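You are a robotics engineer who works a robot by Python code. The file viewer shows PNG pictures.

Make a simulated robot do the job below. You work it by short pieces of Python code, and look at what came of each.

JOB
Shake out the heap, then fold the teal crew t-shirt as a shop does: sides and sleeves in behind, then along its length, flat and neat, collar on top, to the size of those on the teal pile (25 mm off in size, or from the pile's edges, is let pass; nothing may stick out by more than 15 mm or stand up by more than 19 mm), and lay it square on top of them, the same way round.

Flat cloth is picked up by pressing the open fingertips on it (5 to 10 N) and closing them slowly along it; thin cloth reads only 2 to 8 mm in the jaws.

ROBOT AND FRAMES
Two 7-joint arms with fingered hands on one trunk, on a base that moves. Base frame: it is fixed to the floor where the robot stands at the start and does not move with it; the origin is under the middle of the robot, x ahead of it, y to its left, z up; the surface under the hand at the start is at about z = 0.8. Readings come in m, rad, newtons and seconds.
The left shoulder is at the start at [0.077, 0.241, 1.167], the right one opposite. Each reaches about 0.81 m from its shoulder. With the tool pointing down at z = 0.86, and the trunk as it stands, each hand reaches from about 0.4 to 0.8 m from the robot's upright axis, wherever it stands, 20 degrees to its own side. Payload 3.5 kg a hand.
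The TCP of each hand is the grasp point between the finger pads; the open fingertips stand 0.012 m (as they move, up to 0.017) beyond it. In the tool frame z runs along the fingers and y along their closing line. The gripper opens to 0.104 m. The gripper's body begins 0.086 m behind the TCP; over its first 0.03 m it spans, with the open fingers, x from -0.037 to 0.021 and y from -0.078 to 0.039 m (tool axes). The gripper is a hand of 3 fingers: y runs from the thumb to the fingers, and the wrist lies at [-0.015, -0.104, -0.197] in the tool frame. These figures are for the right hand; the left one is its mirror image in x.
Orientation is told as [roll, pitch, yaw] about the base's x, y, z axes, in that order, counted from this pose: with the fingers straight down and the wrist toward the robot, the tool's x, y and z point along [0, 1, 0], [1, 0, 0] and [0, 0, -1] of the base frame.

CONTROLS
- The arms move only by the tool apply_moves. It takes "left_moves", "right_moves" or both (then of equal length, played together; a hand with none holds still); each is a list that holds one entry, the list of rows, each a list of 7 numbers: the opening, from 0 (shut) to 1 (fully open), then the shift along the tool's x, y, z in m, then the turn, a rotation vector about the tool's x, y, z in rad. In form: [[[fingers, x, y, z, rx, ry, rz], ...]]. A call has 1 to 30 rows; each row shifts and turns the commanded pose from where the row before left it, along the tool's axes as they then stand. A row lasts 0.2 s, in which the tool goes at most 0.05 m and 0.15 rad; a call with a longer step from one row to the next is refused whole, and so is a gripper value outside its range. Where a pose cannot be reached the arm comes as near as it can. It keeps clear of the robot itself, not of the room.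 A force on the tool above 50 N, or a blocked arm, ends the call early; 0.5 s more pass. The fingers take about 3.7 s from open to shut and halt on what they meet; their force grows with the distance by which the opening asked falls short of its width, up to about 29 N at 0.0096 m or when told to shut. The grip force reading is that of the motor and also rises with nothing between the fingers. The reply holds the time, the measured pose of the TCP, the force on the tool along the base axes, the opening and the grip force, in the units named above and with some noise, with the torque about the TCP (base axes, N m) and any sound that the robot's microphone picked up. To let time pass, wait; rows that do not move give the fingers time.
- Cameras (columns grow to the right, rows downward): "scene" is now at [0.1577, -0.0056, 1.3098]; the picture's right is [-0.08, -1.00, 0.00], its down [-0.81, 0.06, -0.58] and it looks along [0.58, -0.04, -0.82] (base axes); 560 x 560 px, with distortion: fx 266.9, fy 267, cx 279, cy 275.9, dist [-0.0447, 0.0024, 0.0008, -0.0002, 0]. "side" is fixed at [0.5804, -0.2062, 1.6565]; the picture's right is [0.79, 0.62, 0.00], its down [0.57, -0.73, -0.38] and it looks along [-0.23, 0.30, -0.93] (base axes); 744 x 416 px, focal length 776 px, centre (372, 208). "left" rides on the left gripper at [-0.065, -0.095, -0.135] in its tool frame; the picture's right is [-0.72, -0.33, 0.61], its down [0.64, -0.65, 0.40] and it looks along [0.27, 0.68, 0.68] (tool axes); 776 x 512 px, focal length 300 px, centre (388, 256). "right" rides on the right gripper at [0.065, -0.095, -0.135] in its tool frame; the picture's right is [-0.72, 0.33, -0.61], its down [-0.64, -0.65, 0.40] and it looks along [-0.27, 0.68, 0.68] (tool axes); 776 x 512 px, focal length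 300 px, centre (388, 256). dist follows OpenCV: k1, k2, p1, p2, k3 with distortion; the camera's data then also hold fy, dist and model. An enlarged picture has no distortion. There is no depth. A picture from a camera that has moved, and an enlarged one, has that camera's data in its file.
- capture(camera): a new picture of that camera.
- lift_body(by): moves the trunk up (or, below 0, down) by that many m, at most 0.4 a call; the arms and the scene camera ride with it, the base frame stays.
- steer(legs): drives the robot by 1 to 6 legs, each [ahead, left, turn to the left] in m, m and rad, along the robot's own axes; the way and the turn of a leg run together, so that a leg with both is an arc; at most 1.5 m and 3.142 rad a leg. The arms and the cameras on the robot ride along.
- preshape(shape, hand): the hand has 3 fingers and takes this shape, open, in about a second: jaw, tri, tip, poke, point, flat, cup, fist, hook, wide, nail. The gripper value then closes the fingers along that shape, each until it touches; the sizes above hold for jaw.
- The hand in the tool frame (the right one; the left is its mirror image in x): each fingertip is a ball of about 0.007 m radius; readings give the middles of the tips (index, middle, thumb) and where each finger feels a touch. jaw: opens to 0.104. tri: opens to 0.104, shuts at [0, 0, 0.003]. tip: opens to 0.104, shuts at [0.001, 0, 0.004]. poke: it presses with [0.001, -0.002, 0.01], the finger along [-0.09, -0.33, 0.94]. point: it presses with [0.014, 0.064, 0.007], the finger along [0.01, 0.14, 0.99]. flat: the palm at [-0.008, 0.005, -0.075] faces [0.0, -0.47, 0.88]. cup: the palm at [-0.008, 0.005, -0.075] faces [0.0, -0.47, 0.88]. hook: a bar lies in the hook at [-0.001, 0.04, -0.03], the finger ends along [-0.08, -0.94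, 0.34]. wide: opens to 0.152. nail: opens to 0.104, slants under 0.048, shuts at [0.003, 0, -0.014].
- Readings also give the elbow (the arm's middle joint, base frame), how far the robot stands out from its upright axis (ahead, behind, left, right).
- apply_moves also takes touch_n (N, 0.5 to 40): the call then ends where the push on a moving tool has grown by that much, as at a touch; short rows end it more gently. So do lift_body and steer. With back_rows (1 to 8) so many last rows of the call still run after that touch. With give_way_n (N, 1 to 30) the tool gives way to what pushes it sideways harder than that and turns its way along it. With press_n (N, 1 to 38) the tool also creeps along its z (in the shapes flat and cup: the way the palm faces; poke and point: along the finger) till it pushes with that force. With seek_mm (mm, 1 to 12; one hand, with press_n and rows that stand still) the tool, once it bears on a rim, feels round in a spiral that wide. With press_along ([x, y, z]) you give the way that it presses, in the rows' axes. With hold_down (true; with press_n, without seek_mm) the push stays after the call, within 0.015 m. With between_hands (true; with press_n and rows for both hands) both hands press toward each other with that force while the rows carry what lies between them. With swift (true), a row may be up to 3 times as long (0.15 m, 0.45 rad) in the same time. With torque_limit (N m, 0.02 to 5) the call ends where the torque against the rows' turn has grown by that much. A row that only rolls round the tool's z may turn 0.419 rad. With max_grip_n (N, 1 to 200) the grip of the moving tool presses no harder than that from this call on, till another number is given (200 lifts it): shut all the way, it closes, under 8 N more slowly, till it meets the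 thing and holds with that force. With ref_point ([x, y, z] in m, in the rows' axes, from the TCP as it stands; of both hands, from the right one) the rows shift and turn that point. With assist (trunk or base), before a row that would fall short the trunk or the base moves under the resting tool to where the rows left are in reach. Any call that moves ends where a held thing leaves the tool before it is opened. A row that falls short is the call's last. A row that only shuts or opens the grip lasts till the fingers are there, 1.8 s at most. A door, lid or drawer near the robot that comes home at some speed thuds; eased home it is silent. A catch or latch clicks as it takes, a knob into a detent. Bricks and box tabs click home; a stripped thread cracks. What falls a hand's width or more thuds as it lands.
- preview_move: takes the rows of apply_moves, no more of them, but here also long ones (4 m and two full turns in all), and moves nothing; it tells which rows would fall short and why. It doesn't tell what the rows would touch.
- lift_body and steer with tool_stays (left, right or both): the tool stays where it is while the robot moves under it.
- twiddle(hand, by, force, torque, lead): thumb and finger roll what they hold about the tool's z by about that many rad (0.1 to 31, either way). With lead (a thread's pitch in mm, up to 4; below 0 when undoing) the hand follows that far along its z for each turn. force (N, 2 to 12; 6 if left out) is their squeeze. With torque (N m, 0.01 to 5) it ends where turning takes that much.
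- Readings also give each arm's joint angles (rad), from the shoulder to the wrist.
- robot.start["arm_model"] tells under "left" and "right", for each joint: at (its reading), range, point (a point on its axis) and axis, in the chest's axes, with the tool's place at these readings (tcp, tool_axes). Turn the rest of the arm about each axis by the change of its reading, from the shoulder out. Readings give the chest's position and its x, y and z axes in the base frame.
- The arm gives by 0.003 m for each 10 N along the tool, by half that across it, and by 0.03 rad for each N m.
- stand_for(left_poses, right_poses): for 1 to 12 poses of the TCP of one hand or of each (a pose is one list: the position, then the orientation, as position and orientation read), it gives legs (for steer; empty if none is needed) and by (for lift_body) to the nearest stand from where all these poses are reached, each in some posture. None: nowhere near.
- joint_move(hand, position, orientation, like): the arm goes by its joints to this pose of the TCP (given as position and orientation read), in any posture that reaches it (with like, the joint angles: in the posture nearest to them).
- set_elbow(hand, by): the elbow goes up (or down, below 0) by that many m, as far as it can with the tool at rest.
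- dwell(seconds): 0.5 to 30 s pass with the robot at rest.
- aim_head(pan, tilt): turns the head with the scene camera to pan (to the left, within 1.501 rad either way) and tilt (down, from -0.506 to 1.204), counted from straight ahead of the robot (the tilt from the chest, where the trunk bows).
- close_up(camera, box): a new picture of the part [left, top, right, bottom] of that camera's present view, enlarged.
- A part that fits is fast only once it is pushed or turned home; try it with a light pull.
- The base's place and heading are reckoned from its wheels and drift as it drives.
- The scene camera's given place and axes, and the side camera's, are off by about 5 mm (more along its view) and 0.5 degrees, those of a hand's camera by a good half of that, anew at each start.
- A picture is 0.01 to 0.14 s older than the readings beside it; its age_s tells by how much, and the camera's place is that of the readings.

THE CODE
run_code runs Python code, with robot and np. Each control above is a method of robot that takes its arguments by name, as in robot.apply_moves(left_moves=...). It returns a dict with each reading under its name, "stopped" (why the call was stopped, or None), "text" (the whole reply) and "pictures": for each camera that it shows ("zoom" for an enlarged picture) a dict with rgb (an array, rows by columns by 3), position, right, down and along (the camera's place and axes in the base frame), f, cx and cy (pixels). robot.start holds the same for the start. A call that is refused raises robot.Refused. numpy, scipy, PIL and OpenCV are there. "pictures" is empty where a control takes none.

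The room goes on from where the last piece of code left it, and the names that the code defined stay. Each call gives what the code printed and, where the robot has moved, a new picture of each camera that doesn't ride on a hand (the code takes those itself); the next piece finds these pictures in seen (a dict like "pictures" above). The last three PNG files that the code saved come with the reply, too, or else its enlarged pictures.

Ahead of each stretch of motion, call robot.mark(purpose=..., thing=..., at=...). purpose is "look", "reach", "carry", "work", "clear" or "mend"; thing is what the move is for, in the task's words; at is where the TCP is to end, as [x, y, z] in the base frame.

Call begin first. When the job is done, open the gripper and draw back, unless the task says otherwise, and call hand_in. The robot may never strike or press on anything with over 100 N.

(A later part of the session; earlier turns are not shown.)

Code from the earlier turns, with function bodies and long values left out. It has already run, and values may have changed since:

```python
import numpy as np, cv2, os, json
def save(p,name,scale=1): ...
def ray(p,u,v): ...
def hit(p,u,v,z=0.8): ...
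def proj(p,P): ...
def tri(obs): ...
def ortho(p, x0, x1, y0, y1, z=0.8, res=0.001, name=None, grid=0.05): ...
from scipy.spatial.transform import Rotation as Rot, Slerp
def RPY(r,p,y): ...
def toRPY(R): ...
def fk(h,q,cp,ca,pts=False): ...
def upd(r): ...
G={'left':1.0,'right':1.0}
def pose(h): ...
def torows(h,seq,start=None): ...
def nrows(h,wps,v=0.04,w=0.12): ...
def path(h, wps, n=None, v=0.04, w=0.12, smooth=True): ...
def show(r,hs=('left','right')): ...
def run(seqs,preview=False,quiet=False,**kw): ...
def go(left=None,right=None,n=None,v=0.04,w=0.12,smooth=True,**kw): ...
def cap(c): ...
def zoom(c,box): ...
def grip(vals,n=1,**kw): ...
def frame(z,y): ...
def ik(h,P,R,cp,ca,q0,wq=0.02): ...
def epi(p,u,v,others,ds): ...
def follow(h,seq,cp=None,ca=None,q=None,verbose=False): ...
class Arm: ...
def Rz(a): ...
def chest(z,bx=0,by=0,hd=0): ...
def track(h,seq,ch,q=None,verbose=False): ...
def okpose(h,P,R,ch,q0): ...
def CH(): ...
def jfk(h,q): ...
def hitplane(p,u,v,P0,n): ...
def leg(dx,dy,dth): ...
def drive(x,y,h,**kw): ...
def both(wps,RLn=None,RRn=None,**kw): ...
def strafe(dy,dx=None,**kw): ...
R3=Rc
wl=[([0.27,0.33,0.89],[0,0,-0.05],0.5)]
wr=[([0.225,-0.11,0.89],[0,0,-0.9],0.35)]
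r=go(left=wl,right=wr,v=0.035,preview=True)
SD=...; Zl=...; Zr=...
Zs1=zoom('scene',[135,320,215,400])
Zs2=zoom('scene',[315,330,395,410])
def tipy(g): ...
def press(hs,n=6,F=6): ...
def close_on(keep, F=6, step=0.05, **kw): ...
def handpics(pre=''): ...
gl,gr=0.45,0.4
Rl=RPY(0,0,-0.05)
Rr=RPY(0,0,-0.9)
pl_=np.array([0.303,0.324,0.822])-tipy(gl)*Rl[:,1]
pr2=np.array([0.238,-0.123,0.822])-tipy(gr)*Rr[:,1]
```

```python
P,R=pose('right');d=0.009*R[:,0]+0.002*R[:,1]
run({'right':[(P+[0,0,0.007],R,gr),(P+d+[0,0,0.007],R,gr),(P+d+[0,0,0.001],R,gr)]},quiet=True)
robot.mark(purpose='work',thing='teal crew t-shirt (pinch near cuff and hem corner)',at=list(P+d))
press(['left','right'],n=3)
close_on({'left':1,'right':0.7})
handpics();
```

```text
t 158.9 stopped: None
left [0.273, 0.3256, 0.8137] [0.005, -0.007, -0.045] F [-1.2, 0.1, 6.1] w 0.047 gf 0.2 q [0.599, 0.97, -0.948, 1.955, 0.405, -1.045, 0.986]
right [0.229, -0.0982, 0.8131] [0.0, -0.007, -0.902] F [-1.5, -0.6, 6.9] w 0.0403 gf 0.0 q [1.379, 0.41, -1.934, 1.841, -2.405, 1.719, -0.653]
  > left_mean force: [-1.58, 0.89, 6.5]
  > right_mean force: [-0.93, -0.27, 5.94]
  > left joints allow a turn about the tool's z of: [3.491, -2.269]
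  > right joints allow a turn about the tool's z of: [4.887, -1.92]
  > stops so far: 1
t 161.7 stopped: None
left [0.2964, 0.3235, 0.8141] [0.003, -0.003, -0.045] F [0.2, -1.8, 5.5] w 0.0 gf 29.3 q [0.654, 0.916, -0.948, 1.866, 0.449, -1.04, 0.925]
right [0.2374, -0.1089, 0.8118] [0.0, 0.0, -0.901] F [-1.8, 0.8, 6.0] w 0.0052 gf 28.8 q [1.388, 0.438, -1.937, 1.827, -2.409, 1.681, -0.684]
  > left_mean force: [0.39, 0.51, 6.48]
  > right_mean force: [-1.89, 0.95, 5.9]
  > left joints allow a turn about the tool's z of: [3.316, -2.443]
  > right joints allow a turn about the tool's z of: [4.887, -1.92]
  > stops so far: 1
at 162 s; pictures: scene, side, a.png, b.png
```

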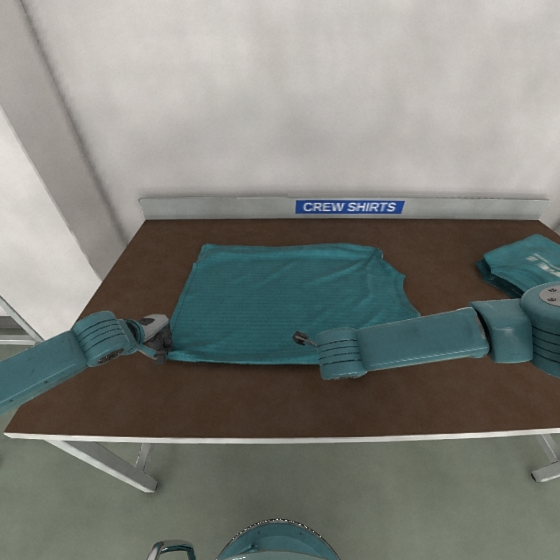

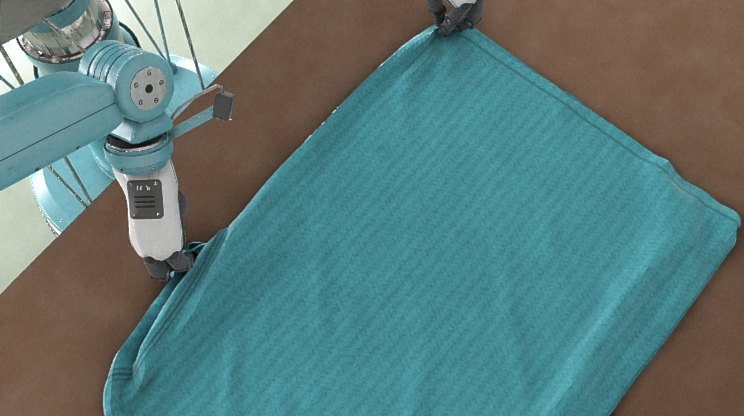

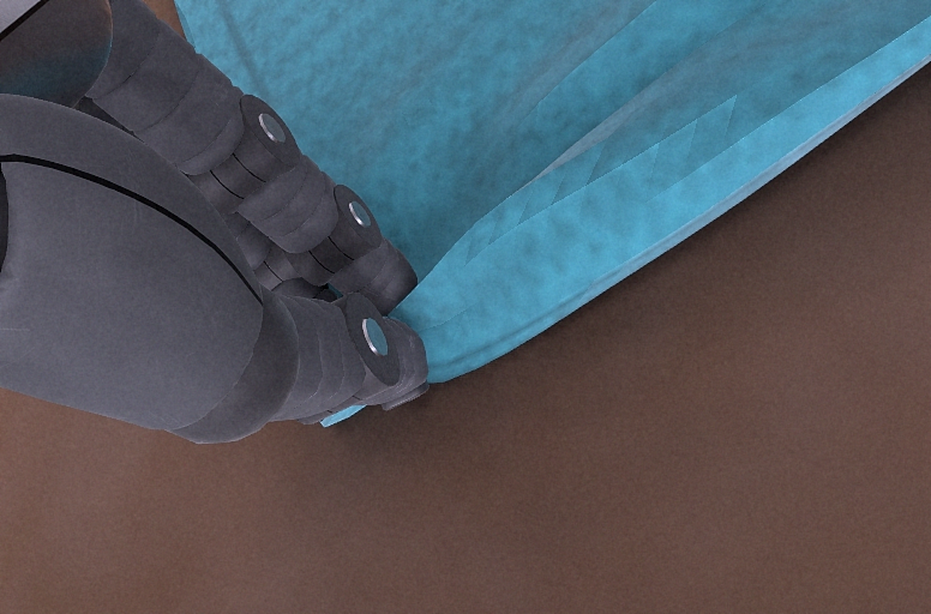

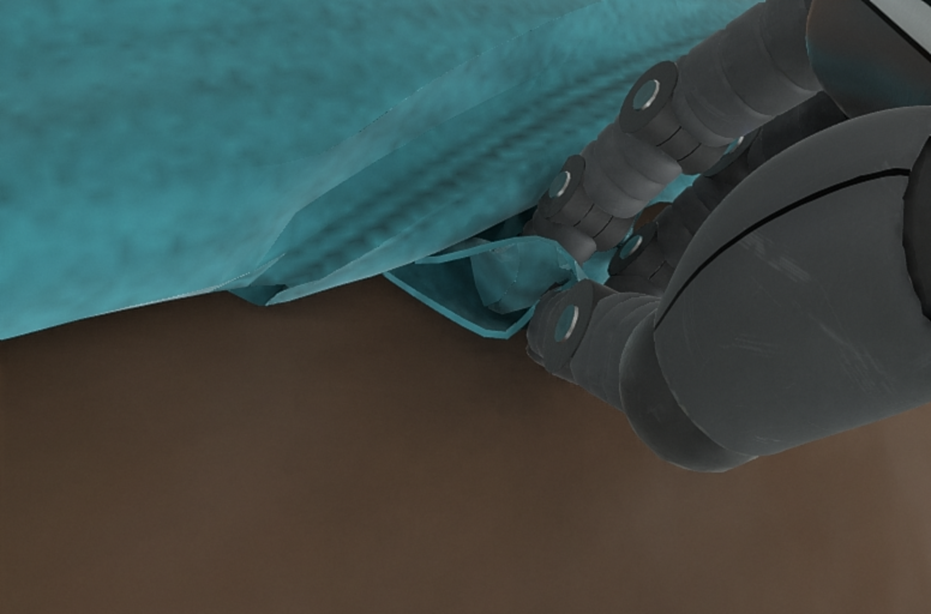

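```python
PL,RL=pose('left');PR,RR=pose('right')
wl=[(PL+[0,0,0.025],RL,0)]
wr=[(PR+[-0.012,0,0.016],RR,0),([0.19,-0.128,0.83],[0,0,-0.7],0),([0.15,-0.165,0.83],[0,0,-0.5],0)]
r=go(left=wl,right=wr,v=0.015,preview=True)
if 'every row is in reach' in r['text']:
    robot.mark(purpose='work',thing='teal crew t-shirt (draw the near sleeve out flat)',at=[0.15,-0.165,0.83])
    go(left=wl,right=wr,v=0.015)
    handpics();SD=cap('side');ortho(SD,0.05,0.6,-0.4,0.42,res=0.0008,name='c.png',grid=0.05)
```

```text
preview 8 rows: every row is in reach
left fingertips at the last pose, as now bent (base frame): [[0.299, 0.318, 0.832], [0.299, 0.334, 0.833], [0.288, 0.328, 0.832]]
right fingertips at the last pose, as now bent (base frame): [[0.159, -0.163, 0.824], [0.147, -0.176, 0.827], [0.147, -0.167, 0.827]]
t 166.7 stopped: None
left [0.2954, 0.3247, 0.8354] [0.005, 0.002, -0.044] F [0.1, 0.5, -0.5] w 0.0 gf 28.9 q [0.677, 0.942, -0.929, 1.92, 0.492, -1.096, 0.918]
right [0.1503, -0.1651, 0.8283] [0.002, -0.002, -0.497] F [0.5, 0.7, -0.4] w 0.0026 gf 28.6 q [1.477, 0.777, -2.196, 2.332, -2.761, 1.59, -0.815]
  > left joints allow a turn about the tool's z of: [3.316, -2.269]
  > right joints allow a turn about the tool's z of: [4.712, -0.175]
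  > stops so far: 1
at 167 s; pictures: scene, side, a.png, b.png, c.png
```

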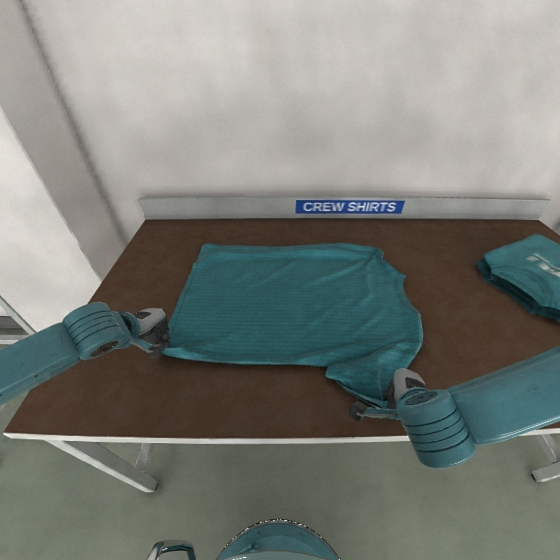

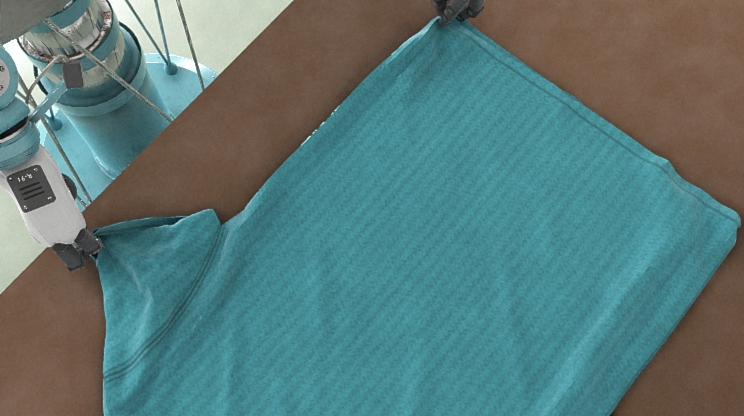

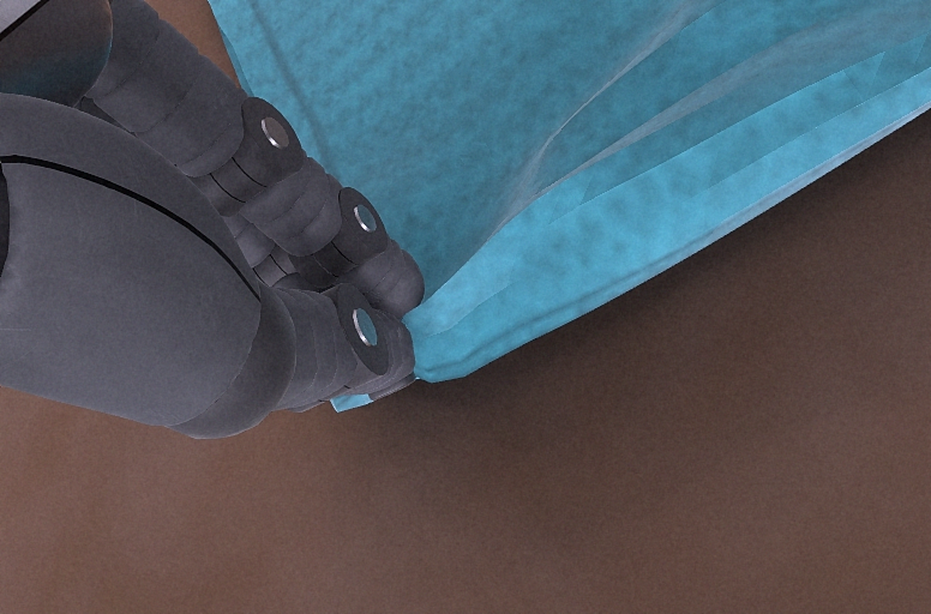

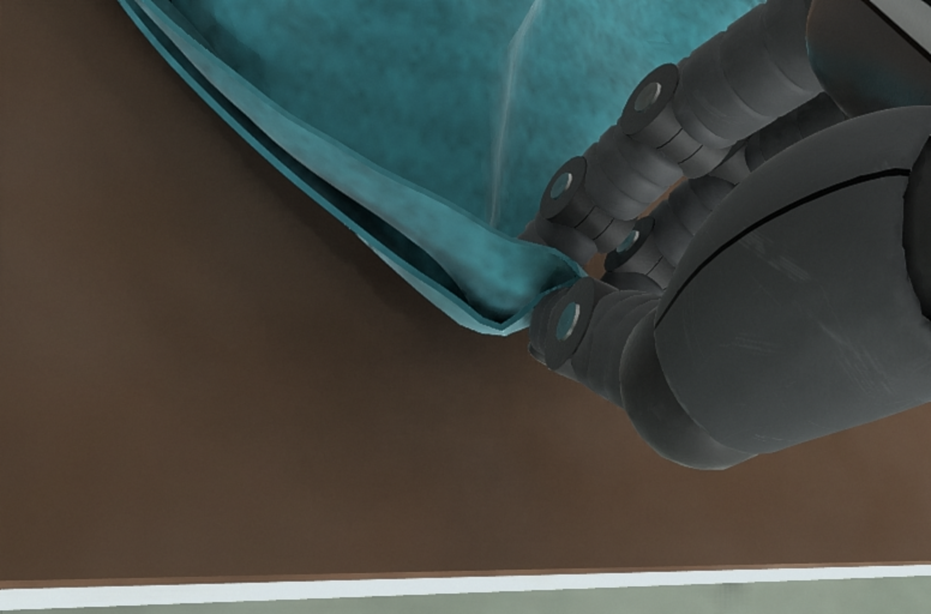

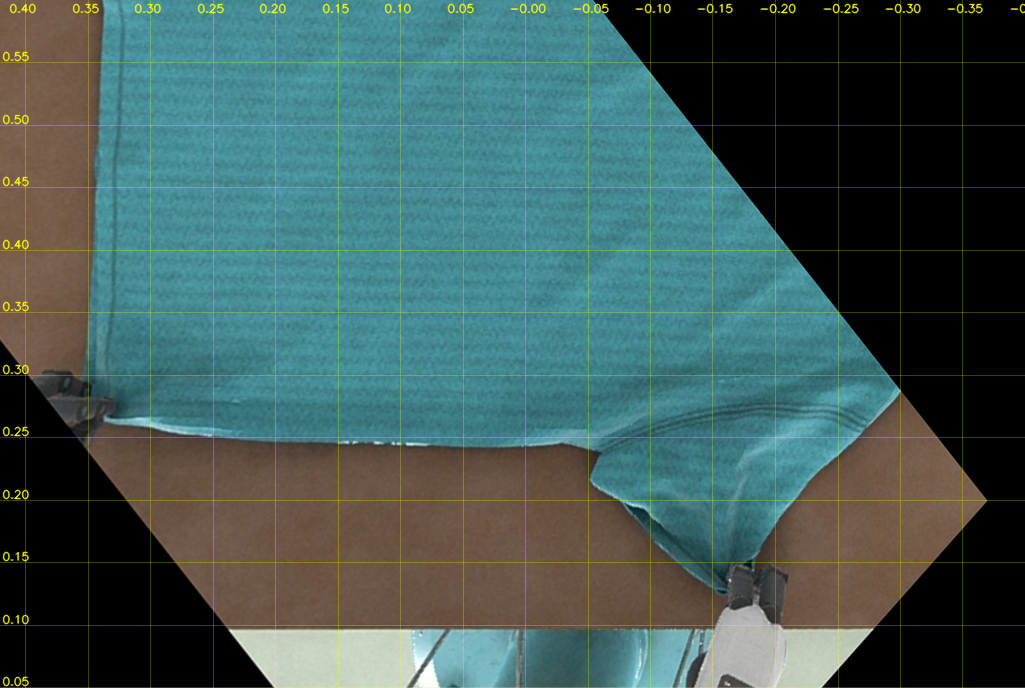

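```python
S=cap('scene')
Zc1=zoom('scene',[340,235,450,385]);save(Zc1,'a.png',1.8)
Rc=cap('right');save(Rc,'b.png',1.3)
ortho(R3,0.3,0.8,-0.42,-0.05,z=0.81,res=0.0006,name='c.png',grid=0.05);
```

```text
at 167 s; pictures: a.png, b.png, c.png
```

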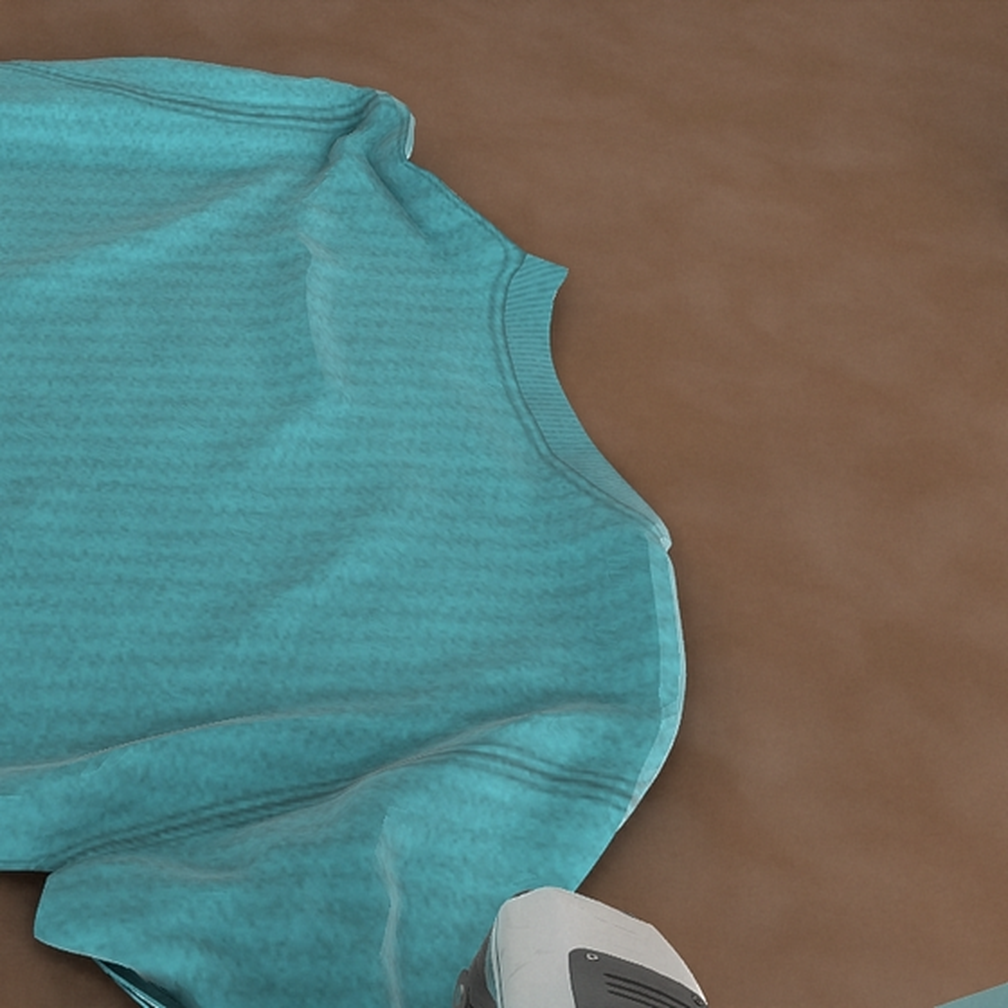

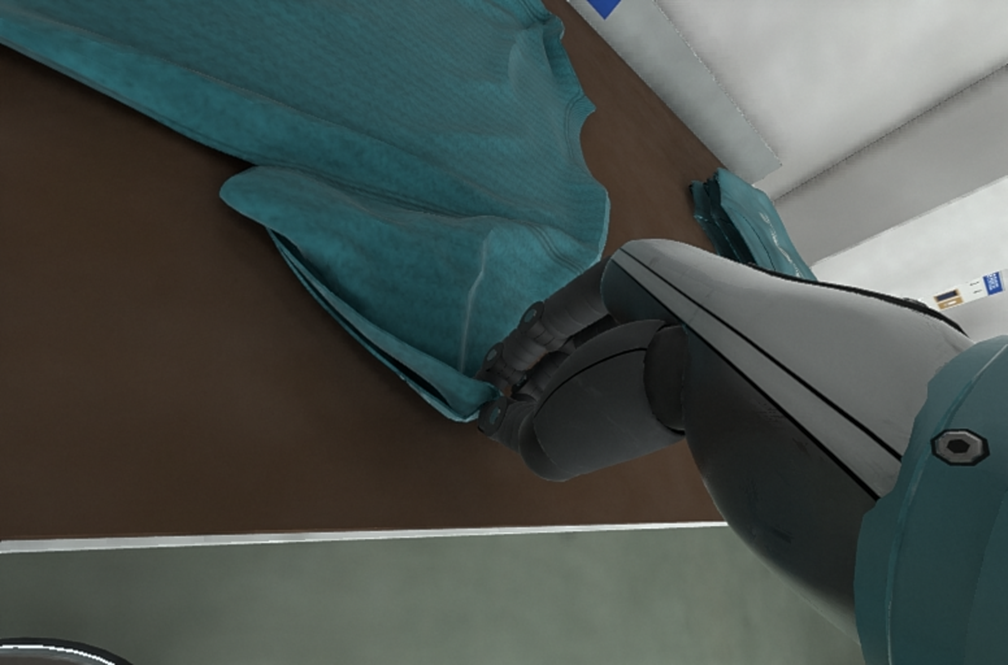

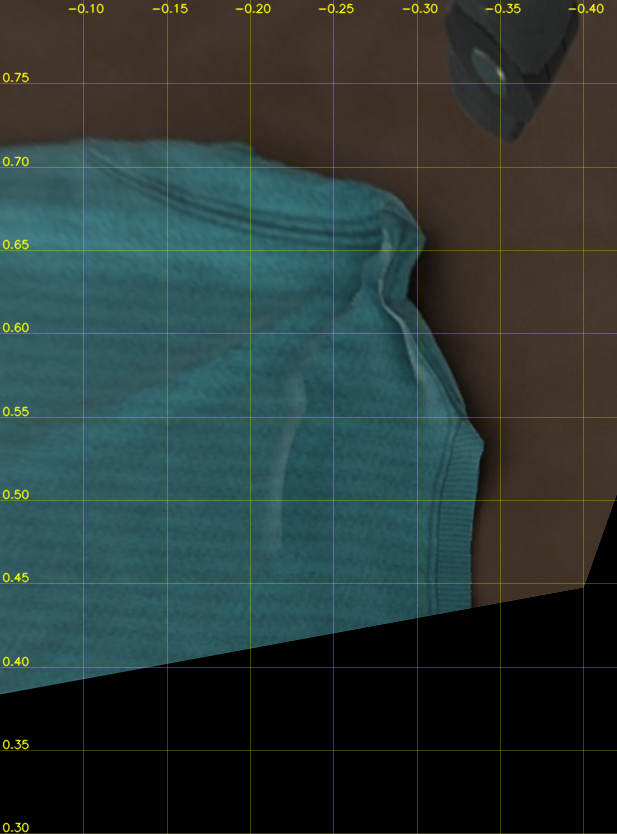

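```python
nf=tri([(Zc1,568/1.8,268/1.8),(Rc,596/1.3,108/1.3)]);nn=tri([(Zc1,668/1.8,545/1.8),(Rc,607/1.3,193/1.3)]);print(nf,nn)
ur=proj(R3,[0.535,-0.34,0.81]);print(tri([(Zc1,568/1.8,268/1.8),(R3,*ur)]))
print('near tip',hit(Zc1,628/1.8,815/1.8,0.808),'near pit',hit(Zc1,48/1.8,868/1.8,0.81),'far tip',hit(Zc1,378/1.8,95/1.8,0.825),'far pit',hit(Zc1,0/1.8,62/1.8,0.82))
print('hem far',tri([(S,204,245),(SD,738,212)]))
```

```text
(array([ 0.5292, -0.3364,  0.8282]), array([0.0045, 0.0045])) (array([ 0.3718, -0.3133,  0.8287]), array([0.0078, 0.0078]))
(array([ 0.5313, -0.3446,  0.8228]), array([0.0014, 0.0014]))
near tip [ 0.2627 -0.2688  0.808 ] near pit [ 0.2463 -0.0575  0.81  ] far tip [ 0.664  -0.2938  0.825 ] far pit [ 0.7043 -0.1032  0.82  ]
hem far (array([0.7055, 0.3105, 0.8241]), array([0.0052, 0.0052]))
at 167 s; pictures: none, as the robot has not moved
```

```python
PL,RL=pose('left');PR,RR=pose('right')
nx=np.array([0.999,-0.047,0]);ny=np.array([0.047,0.999,0])
def mirror(P,x0): 
    d=(np.array([x0,0,0])-np.array([P[0],P[1],0]))@nx;return np.array([P[0],P[1],0])+2*d*nx,d
def arc(P0,R0_,P1,R1,hpk,n,g=0):
    sl=Slerp([0,1],Rot.from_matrix([R0_,R1]));out=[]
    for i in range(1,n+1):
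        s=i/n;t=(1-np.cos(np.pi*s))/2
        out.append((P0+(P1-P0)*t+np.array([0,0,hpk*np.sin(np.pi*s)]),sl(s).as_matrix(),g))
    return out
tl,dl=mirror([0.294,0.325],0.328);tr,dr=mirror([0.148,-0.165],0.328);tl[2]=0.832;tr[2]=0.835;print(tl,dl,tr,dr)
tl=tl+0.004*ny
n=20
a=arc(PL,RL,tl,RPY(0,0.15,-0.05),0.028,n);b=arc(PR,RR,tr,RPY(0,0.0,0.1),0.115,n)
r=run({'left':a,'right':b},preview=True)
if 'every row is in reach' in r['text']:
    robot.mark(purpose='work',thing='teal crew t-shirt (fold near side and sleeve in)',at=list(tr))
    run({'left':a,'right':b})
    S=cap('scene');ortho(S,0.15,0.8,-0.42,0.42,z=0.81,res=0.0008,name='a.png',grid=0.05)
    SD=cap('side');ortho(SD,0.15,0.8,-0.42,0.42,z=0.81,res=0.0008,name='b.png',grid=0.05)
    save(cap('left'),'c.png',1.2)
```

```text
[0.3924 0.3204 0.832 ] 0.049241000000000035 [ 0.4918 -0.1812  0.835 ] 0.172065
preview 20 rows: every row is in reach
left fingertips at the last pose, as now bent (base frame): [[0.395, 0.318, 0.828], [0.396, 0.334, 0.829], [0.386, 0.327, 0.83]]
right fingertips at the last pose, as now bent (base frame): [[0.498, -0.173, 0.83], [0.495, -0.192, 0.832], [0.491, -0.183, 0.833]]
t 171.9 stopped: None
left [0.393, 0.325, 0.8329] [-0.003, 0.143, -0.054] F [-0.1, 0.3, 0.5] w 0.0 gf 28.9 q [0.955, 0.654, -0.937, 1.337, 0.754, -1.114, 0.532]
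right [0.4918, -0.1815, 0.8334] [-0.002, 0.002, 0.1] F [0.1, -0.3, 0.8] w 0.0007 gf 29.2 q [1.428, 0.298, -1.852, 0.585, -1.602, 0.539, -2.843]
  > left joints allow a turn about the tool's z of: [1.047, -1.571]
  > right joints allow a turn about the tool's z of: [0.0, 0.0]
  > stops so far: 1
at 172 s; pictures: scene, side, a.png, b.png, c.png
```

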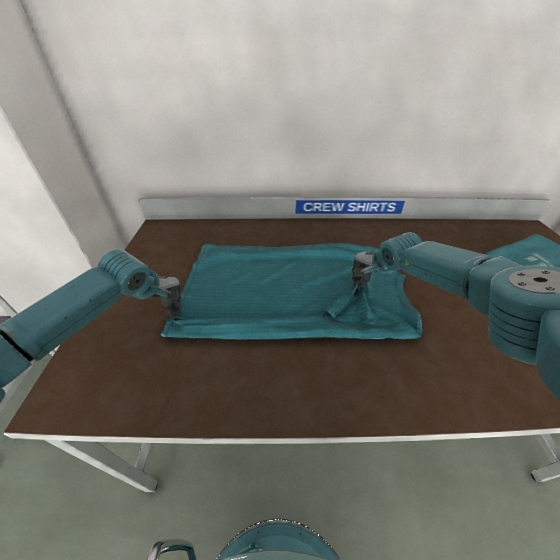

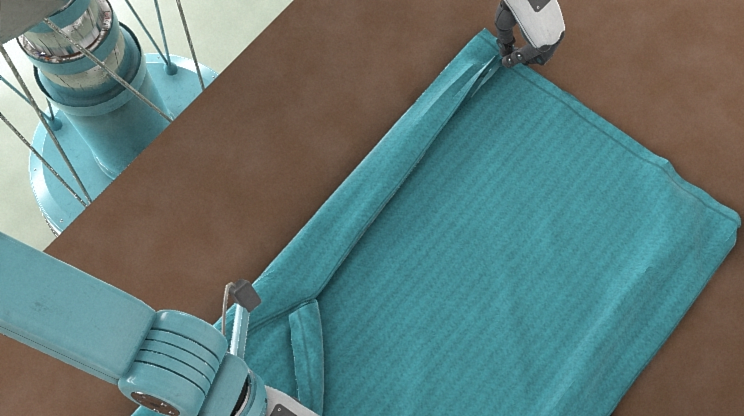

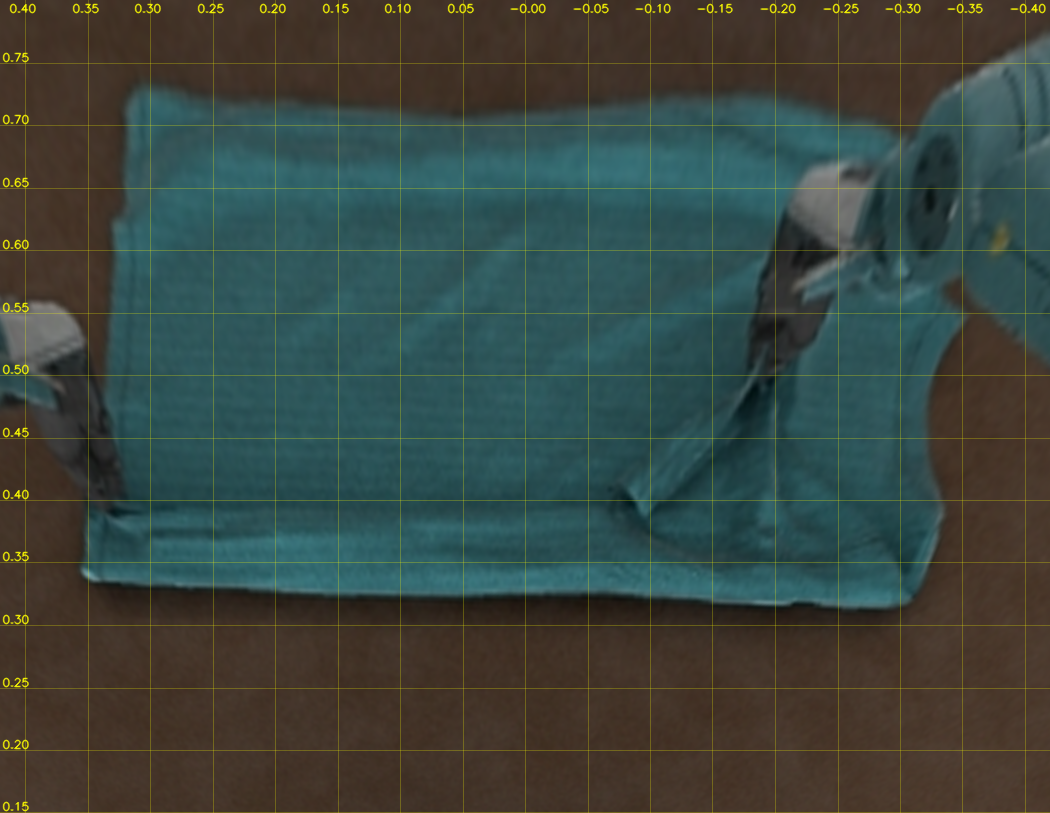

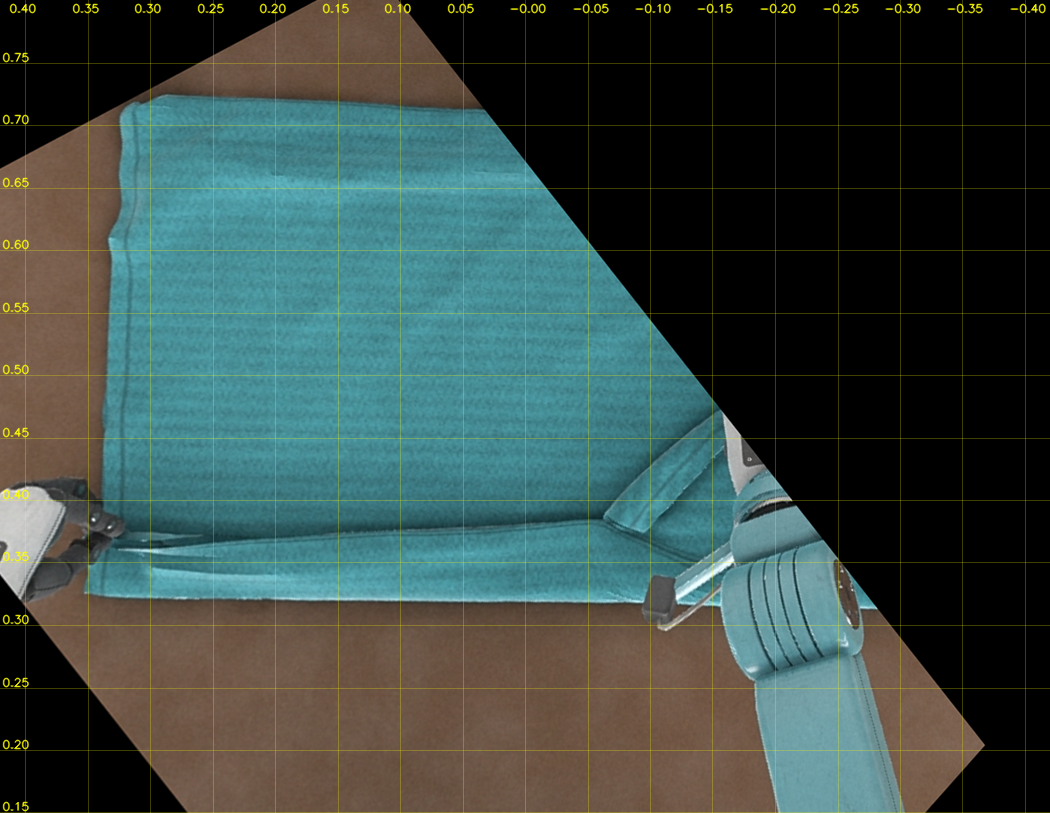

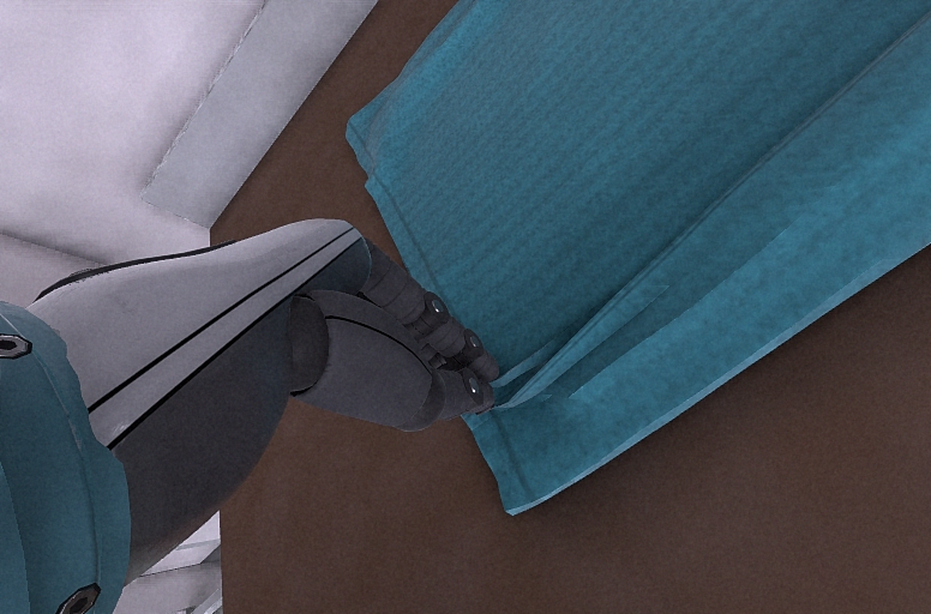

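```python
PL,RL=pose('left');PR,RR=pose('right')
wl=[(PL+[0.034,0.001,-0.008],RL,0)];wr=[(PR+[0.014,-0.003,-0.006],RPY(0,-0.05,0.05),0)]
r=go(left=wl,right=wr,v=0.01,preview=True)
if 'every row is in reach' in r['text']:
    go(left=wl,right=wr,v=0.01)
    SD=cap('side');ortho(SD,0.25,0.6,-0.35,0.42,z=0.815,res=0.0007,name='b.png',grid=0.05)
    Rc=cap('right');save(Rc,'c.png',1.3)
    save(zoom('scene',[310,250,430,350]),'a.png',1.7)
```

```text
preview 4 rows: every row is in reach
left fingertips at the last pose, as now bent (base frame): [[0.428, 0.319, 0.82], [0.43, 0.335, 0.821], [0.42, 0.328, 0.822]]
right fingertips at the last pose, as now bent (base frame): [[0.513, -0.177, 0.823], [0.511, -0.194, 0.825], [0.506, -0.187, 0.828]]
t 173.2 stopped: None
left [0.4264, 0.326, 0.8244] [-0.005, 0.143, -0.054] F [-0.4, 0.4, -0.3] w 0.0 gf 29.2 q [1.025, 0.545, -0.939, 1.094, 0.78, -1.047, 0.414]
right [0.5058, -0.1849, 0.8276] [-0.004, -0.047, 0.047] F [-0.6, 0.1, 0.3] w 0.0007 gf 28.8 q [1.389, 0.225, -1.833, 0.435, -1.59, 0.489, -2.864]
  > left joints allow a turn about the tool's z of: [0.698, -1.222]
  > right joints allow a turn about the tool's z of: [0.0, 0.0]
  > stops so far: 1
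at 173 s; pictures: scene, side, b.png, c.png, a.png
```

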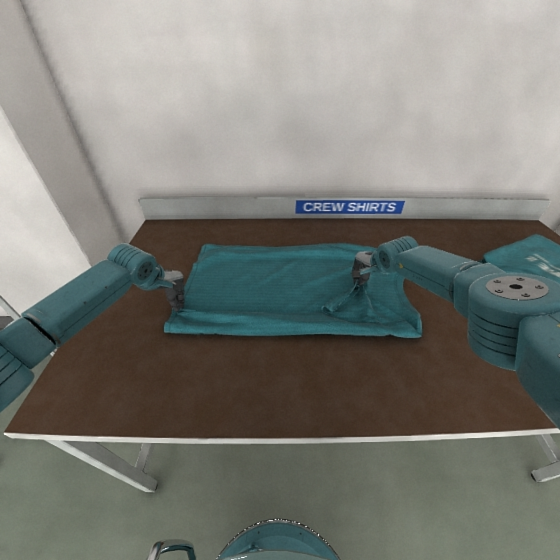

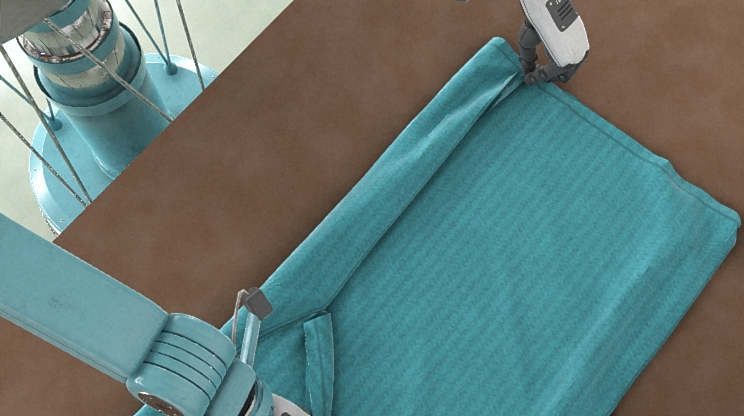

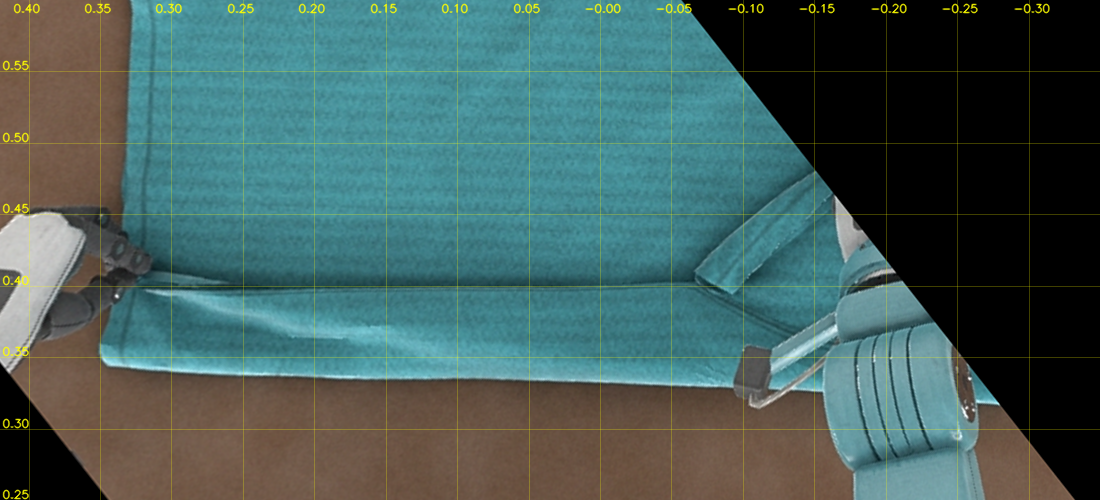

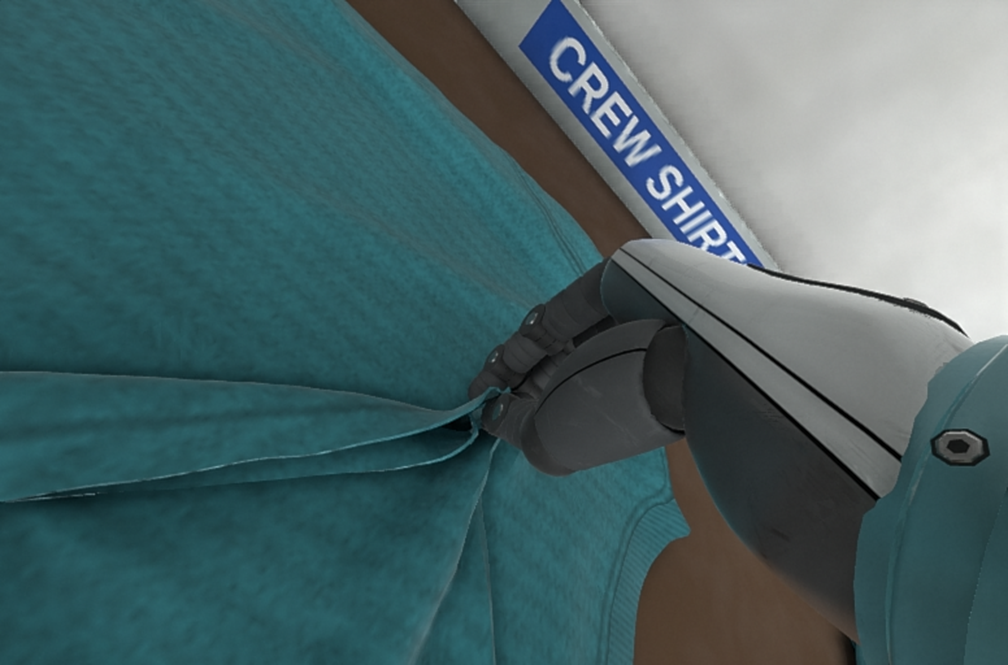

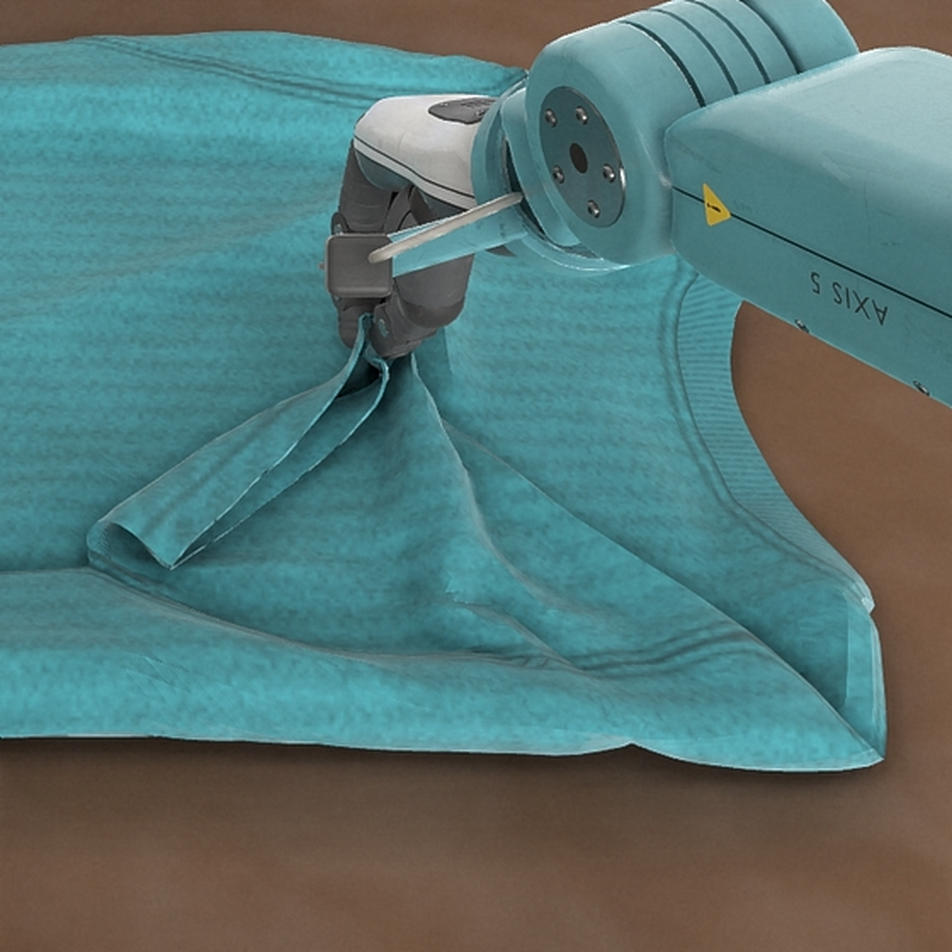

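```python
PL,RL=pose('left');PR,RR=pose('right')
def release_seq(P,R,dirv,R2=None,g=0.3,sweep=0.022):
    R2=R if R2 is None else R2;sl=Slerp([0,1],Rot.from_matrix([R,R2]));dirv=np.array(dirv,float)
    K=[(0.002,0.001,0.07),(0.005,0.002,0.14),(0.008,0.003,0.2),(0.011,0.003,0.25),(0.014,0.004,g),(0.014+sweep*0.4,0.006,g),(0.014+sweep*0.75,0.012,g),(0.014+sweep,0.025,g),(0.014+sweep,0.05,g),(0.014+sweep*0.5,0.08,g)]
    return [(P+dirv*d+[0,0,h],sl(min(1,(i+1)/8)).as_matrix(),gg) for i,(d,h,gg) in enumerate(K)]
a=release_seq(PL,RL,[1,0,0],RPY(0,0.05,-0.05));b=release_seq(PR,RR,[0.85,0.5,0],RPY(0,-0.35,0.0))
r=run({'left':a,'right':b},preview=True)
if 'every row is in reach' in r['text']:
    robot.mark(purpose='clear',thing='teal crew t-shirt (let go of the near flap)',at=list(b[-1][0]))
    run({'left':a,'right':b})
    SD=cap('side');ortho(SD,0.25,0.6,-0.35,0.42,z=0.815,res=0.0007,name='b.png',grid=0.05)
    Lc=cap('left');save(Lc,'c.png',1.3)
    save(zoom('scene',[310,250,430,350]),'a.png',1.7)
```

```text
preview 10 rows: every row is in reach
left fingertips at the last pose, as now bent (base frame): [[0.454, 0.319, 0.9], [0.456, 0.334, 0.901], [0.445, 0.328, 0.902]]
right fingertips at the last pose, as now bent (base frame): [[0.536, -0.165, 0.906], [0.532, -0.182, 0.907], [0.527, -0.175, 0.908]]
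t 176.4 stopped: None
left [0.452, 0.3255, 0.9043] [0.007, 0.056, -0.054] F [0.0, 0.5, 0.0] w 0.0307 gf 0.0 q [1.136, 0.59, -0.935, 1.201, 0.787, -1.133, 0.452]
right [0.5272, -0.172, 0.9076] [0.002, -0.349, 0.002] F [0.2, 0.4, 0.5] w 0.0292 gf 0.1 q [1.545, 0.452, -1.929, 1.005, -2.576, 0.482, -1.759]
  > left joints allow a turn about the tool's z of: [0.873, -1.396]
  > right joints allow a turn about the tool's z of: [1.047, -0.873]
  > stops so far: 1
at 176 s; pictures: scene, side, b.png, c.png, a.png
```

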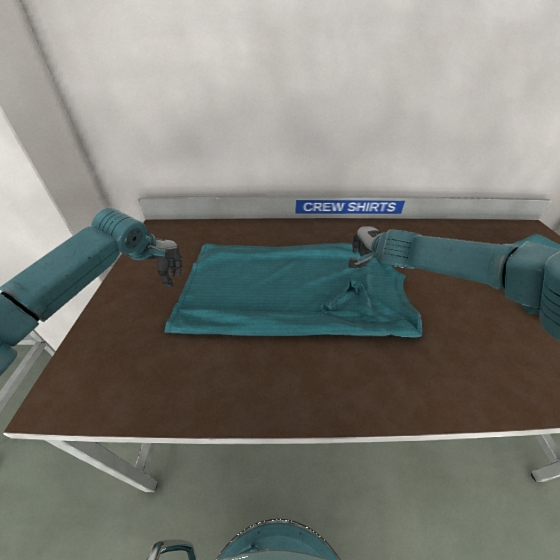

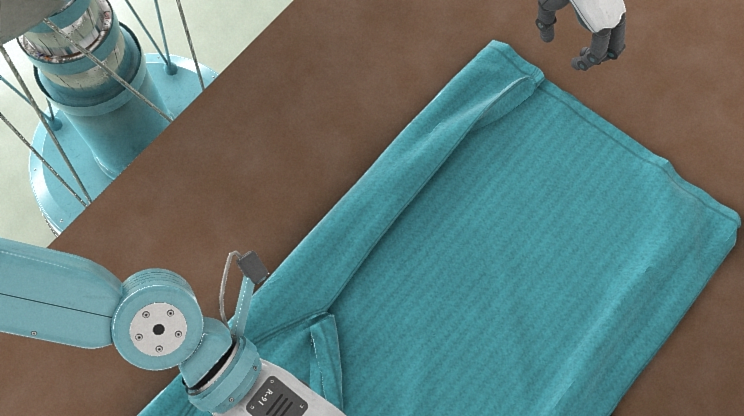

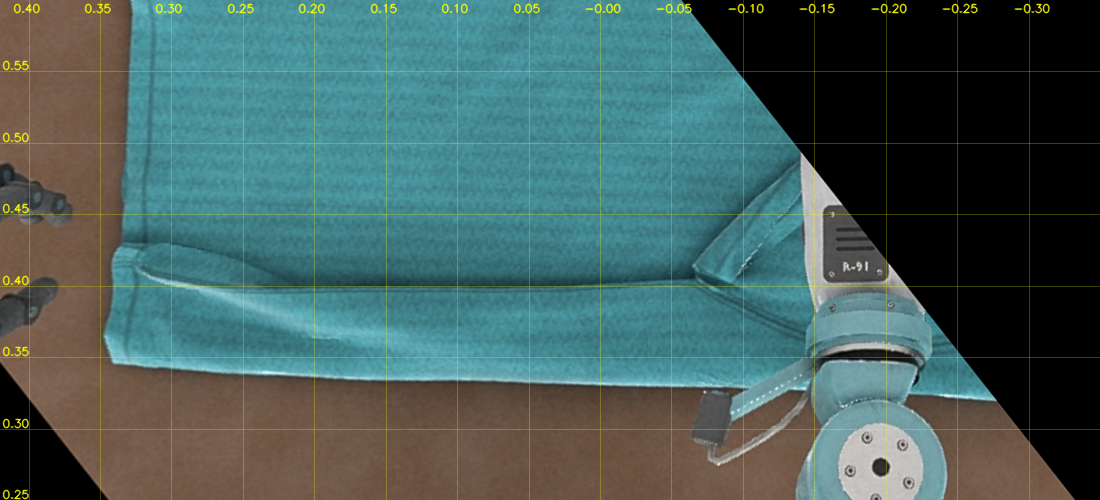

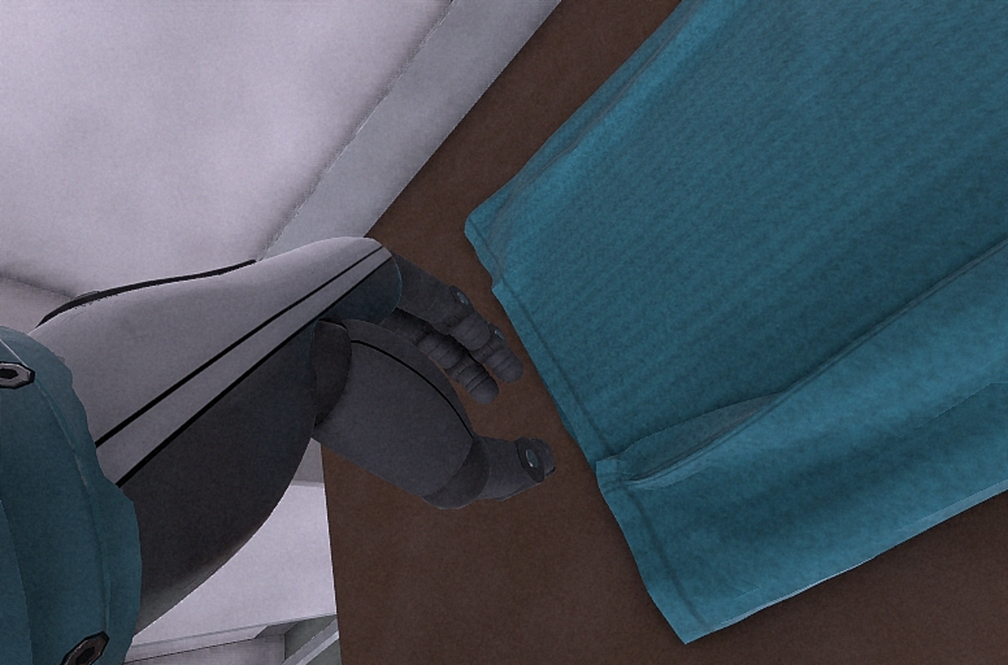

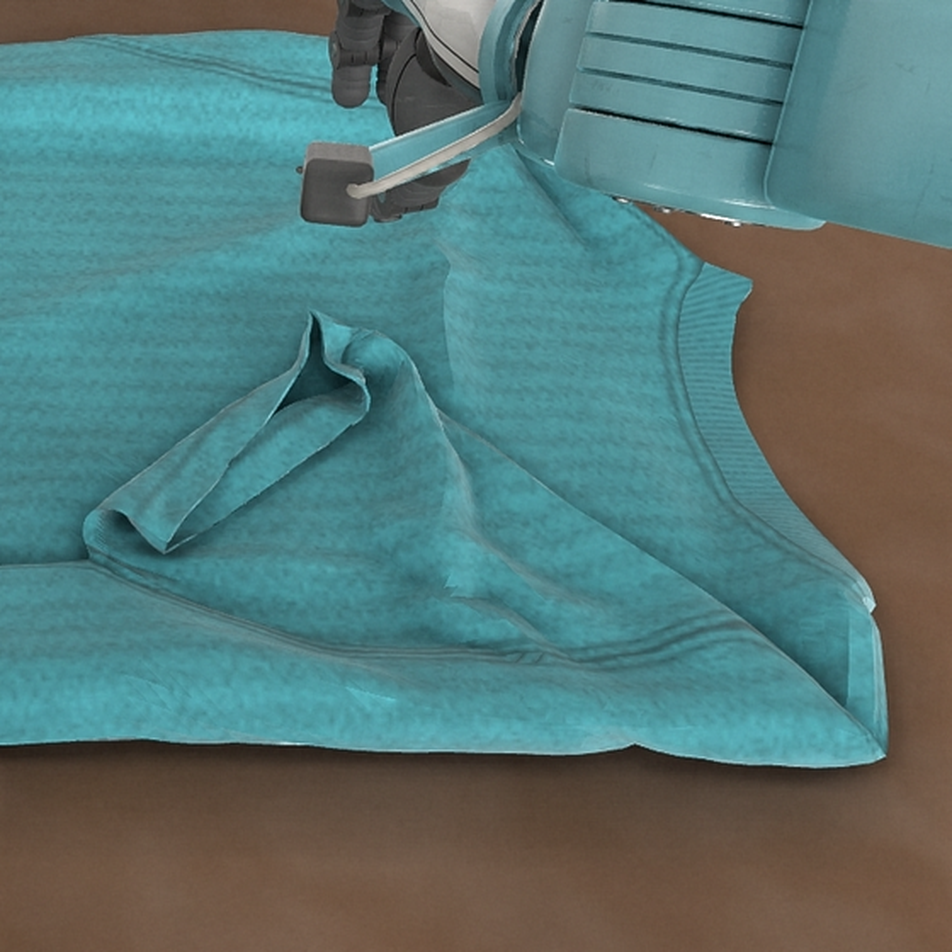

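```python
Zs=zoom('scene',[310,250,430,350]);Rc=cap('right');save(Rc,'c.png',1.3);SD=cap('side')
Zd=zoom('side',[270,290,400,416]);save(Zd,'b.png',1.0)
for z in (0.81,0.82,0.83): print(z,[hit(Zs,u_/1.7,v_/1.7,z)[:2].round(3) for u_,v_ in [(165,550),(270,485),(368,405),(312,313),(90,520),(90,560)]])
```

```text
0.81 [array([ 0.412, -0.093]), array([ 0.442, -0.137]), array([ 0.481, -0.182]), array([ 0.531, -0.172]), array([ 0.427, -0.069]), array([ 0.408, -0.066])]
0.82 [array([ 0.404, -0.091]), array([ 0.433, -0.133]), array([ 0.471, -0.178]), array([ 0.521, -0.168]), array([ 0.418, -0.066]), array([ 0.4  , -0.064])]
0.83 [array([ 0.396, -0.088]), array([ 0.424, -0.13 ]), array([ 0.462, -0.173]), array([ 0.511, -0.164]), array([ 0.41 , -0.064]), array([ 0.392, -0.062])]
at 176 s; pictures: c.png, b.png
```

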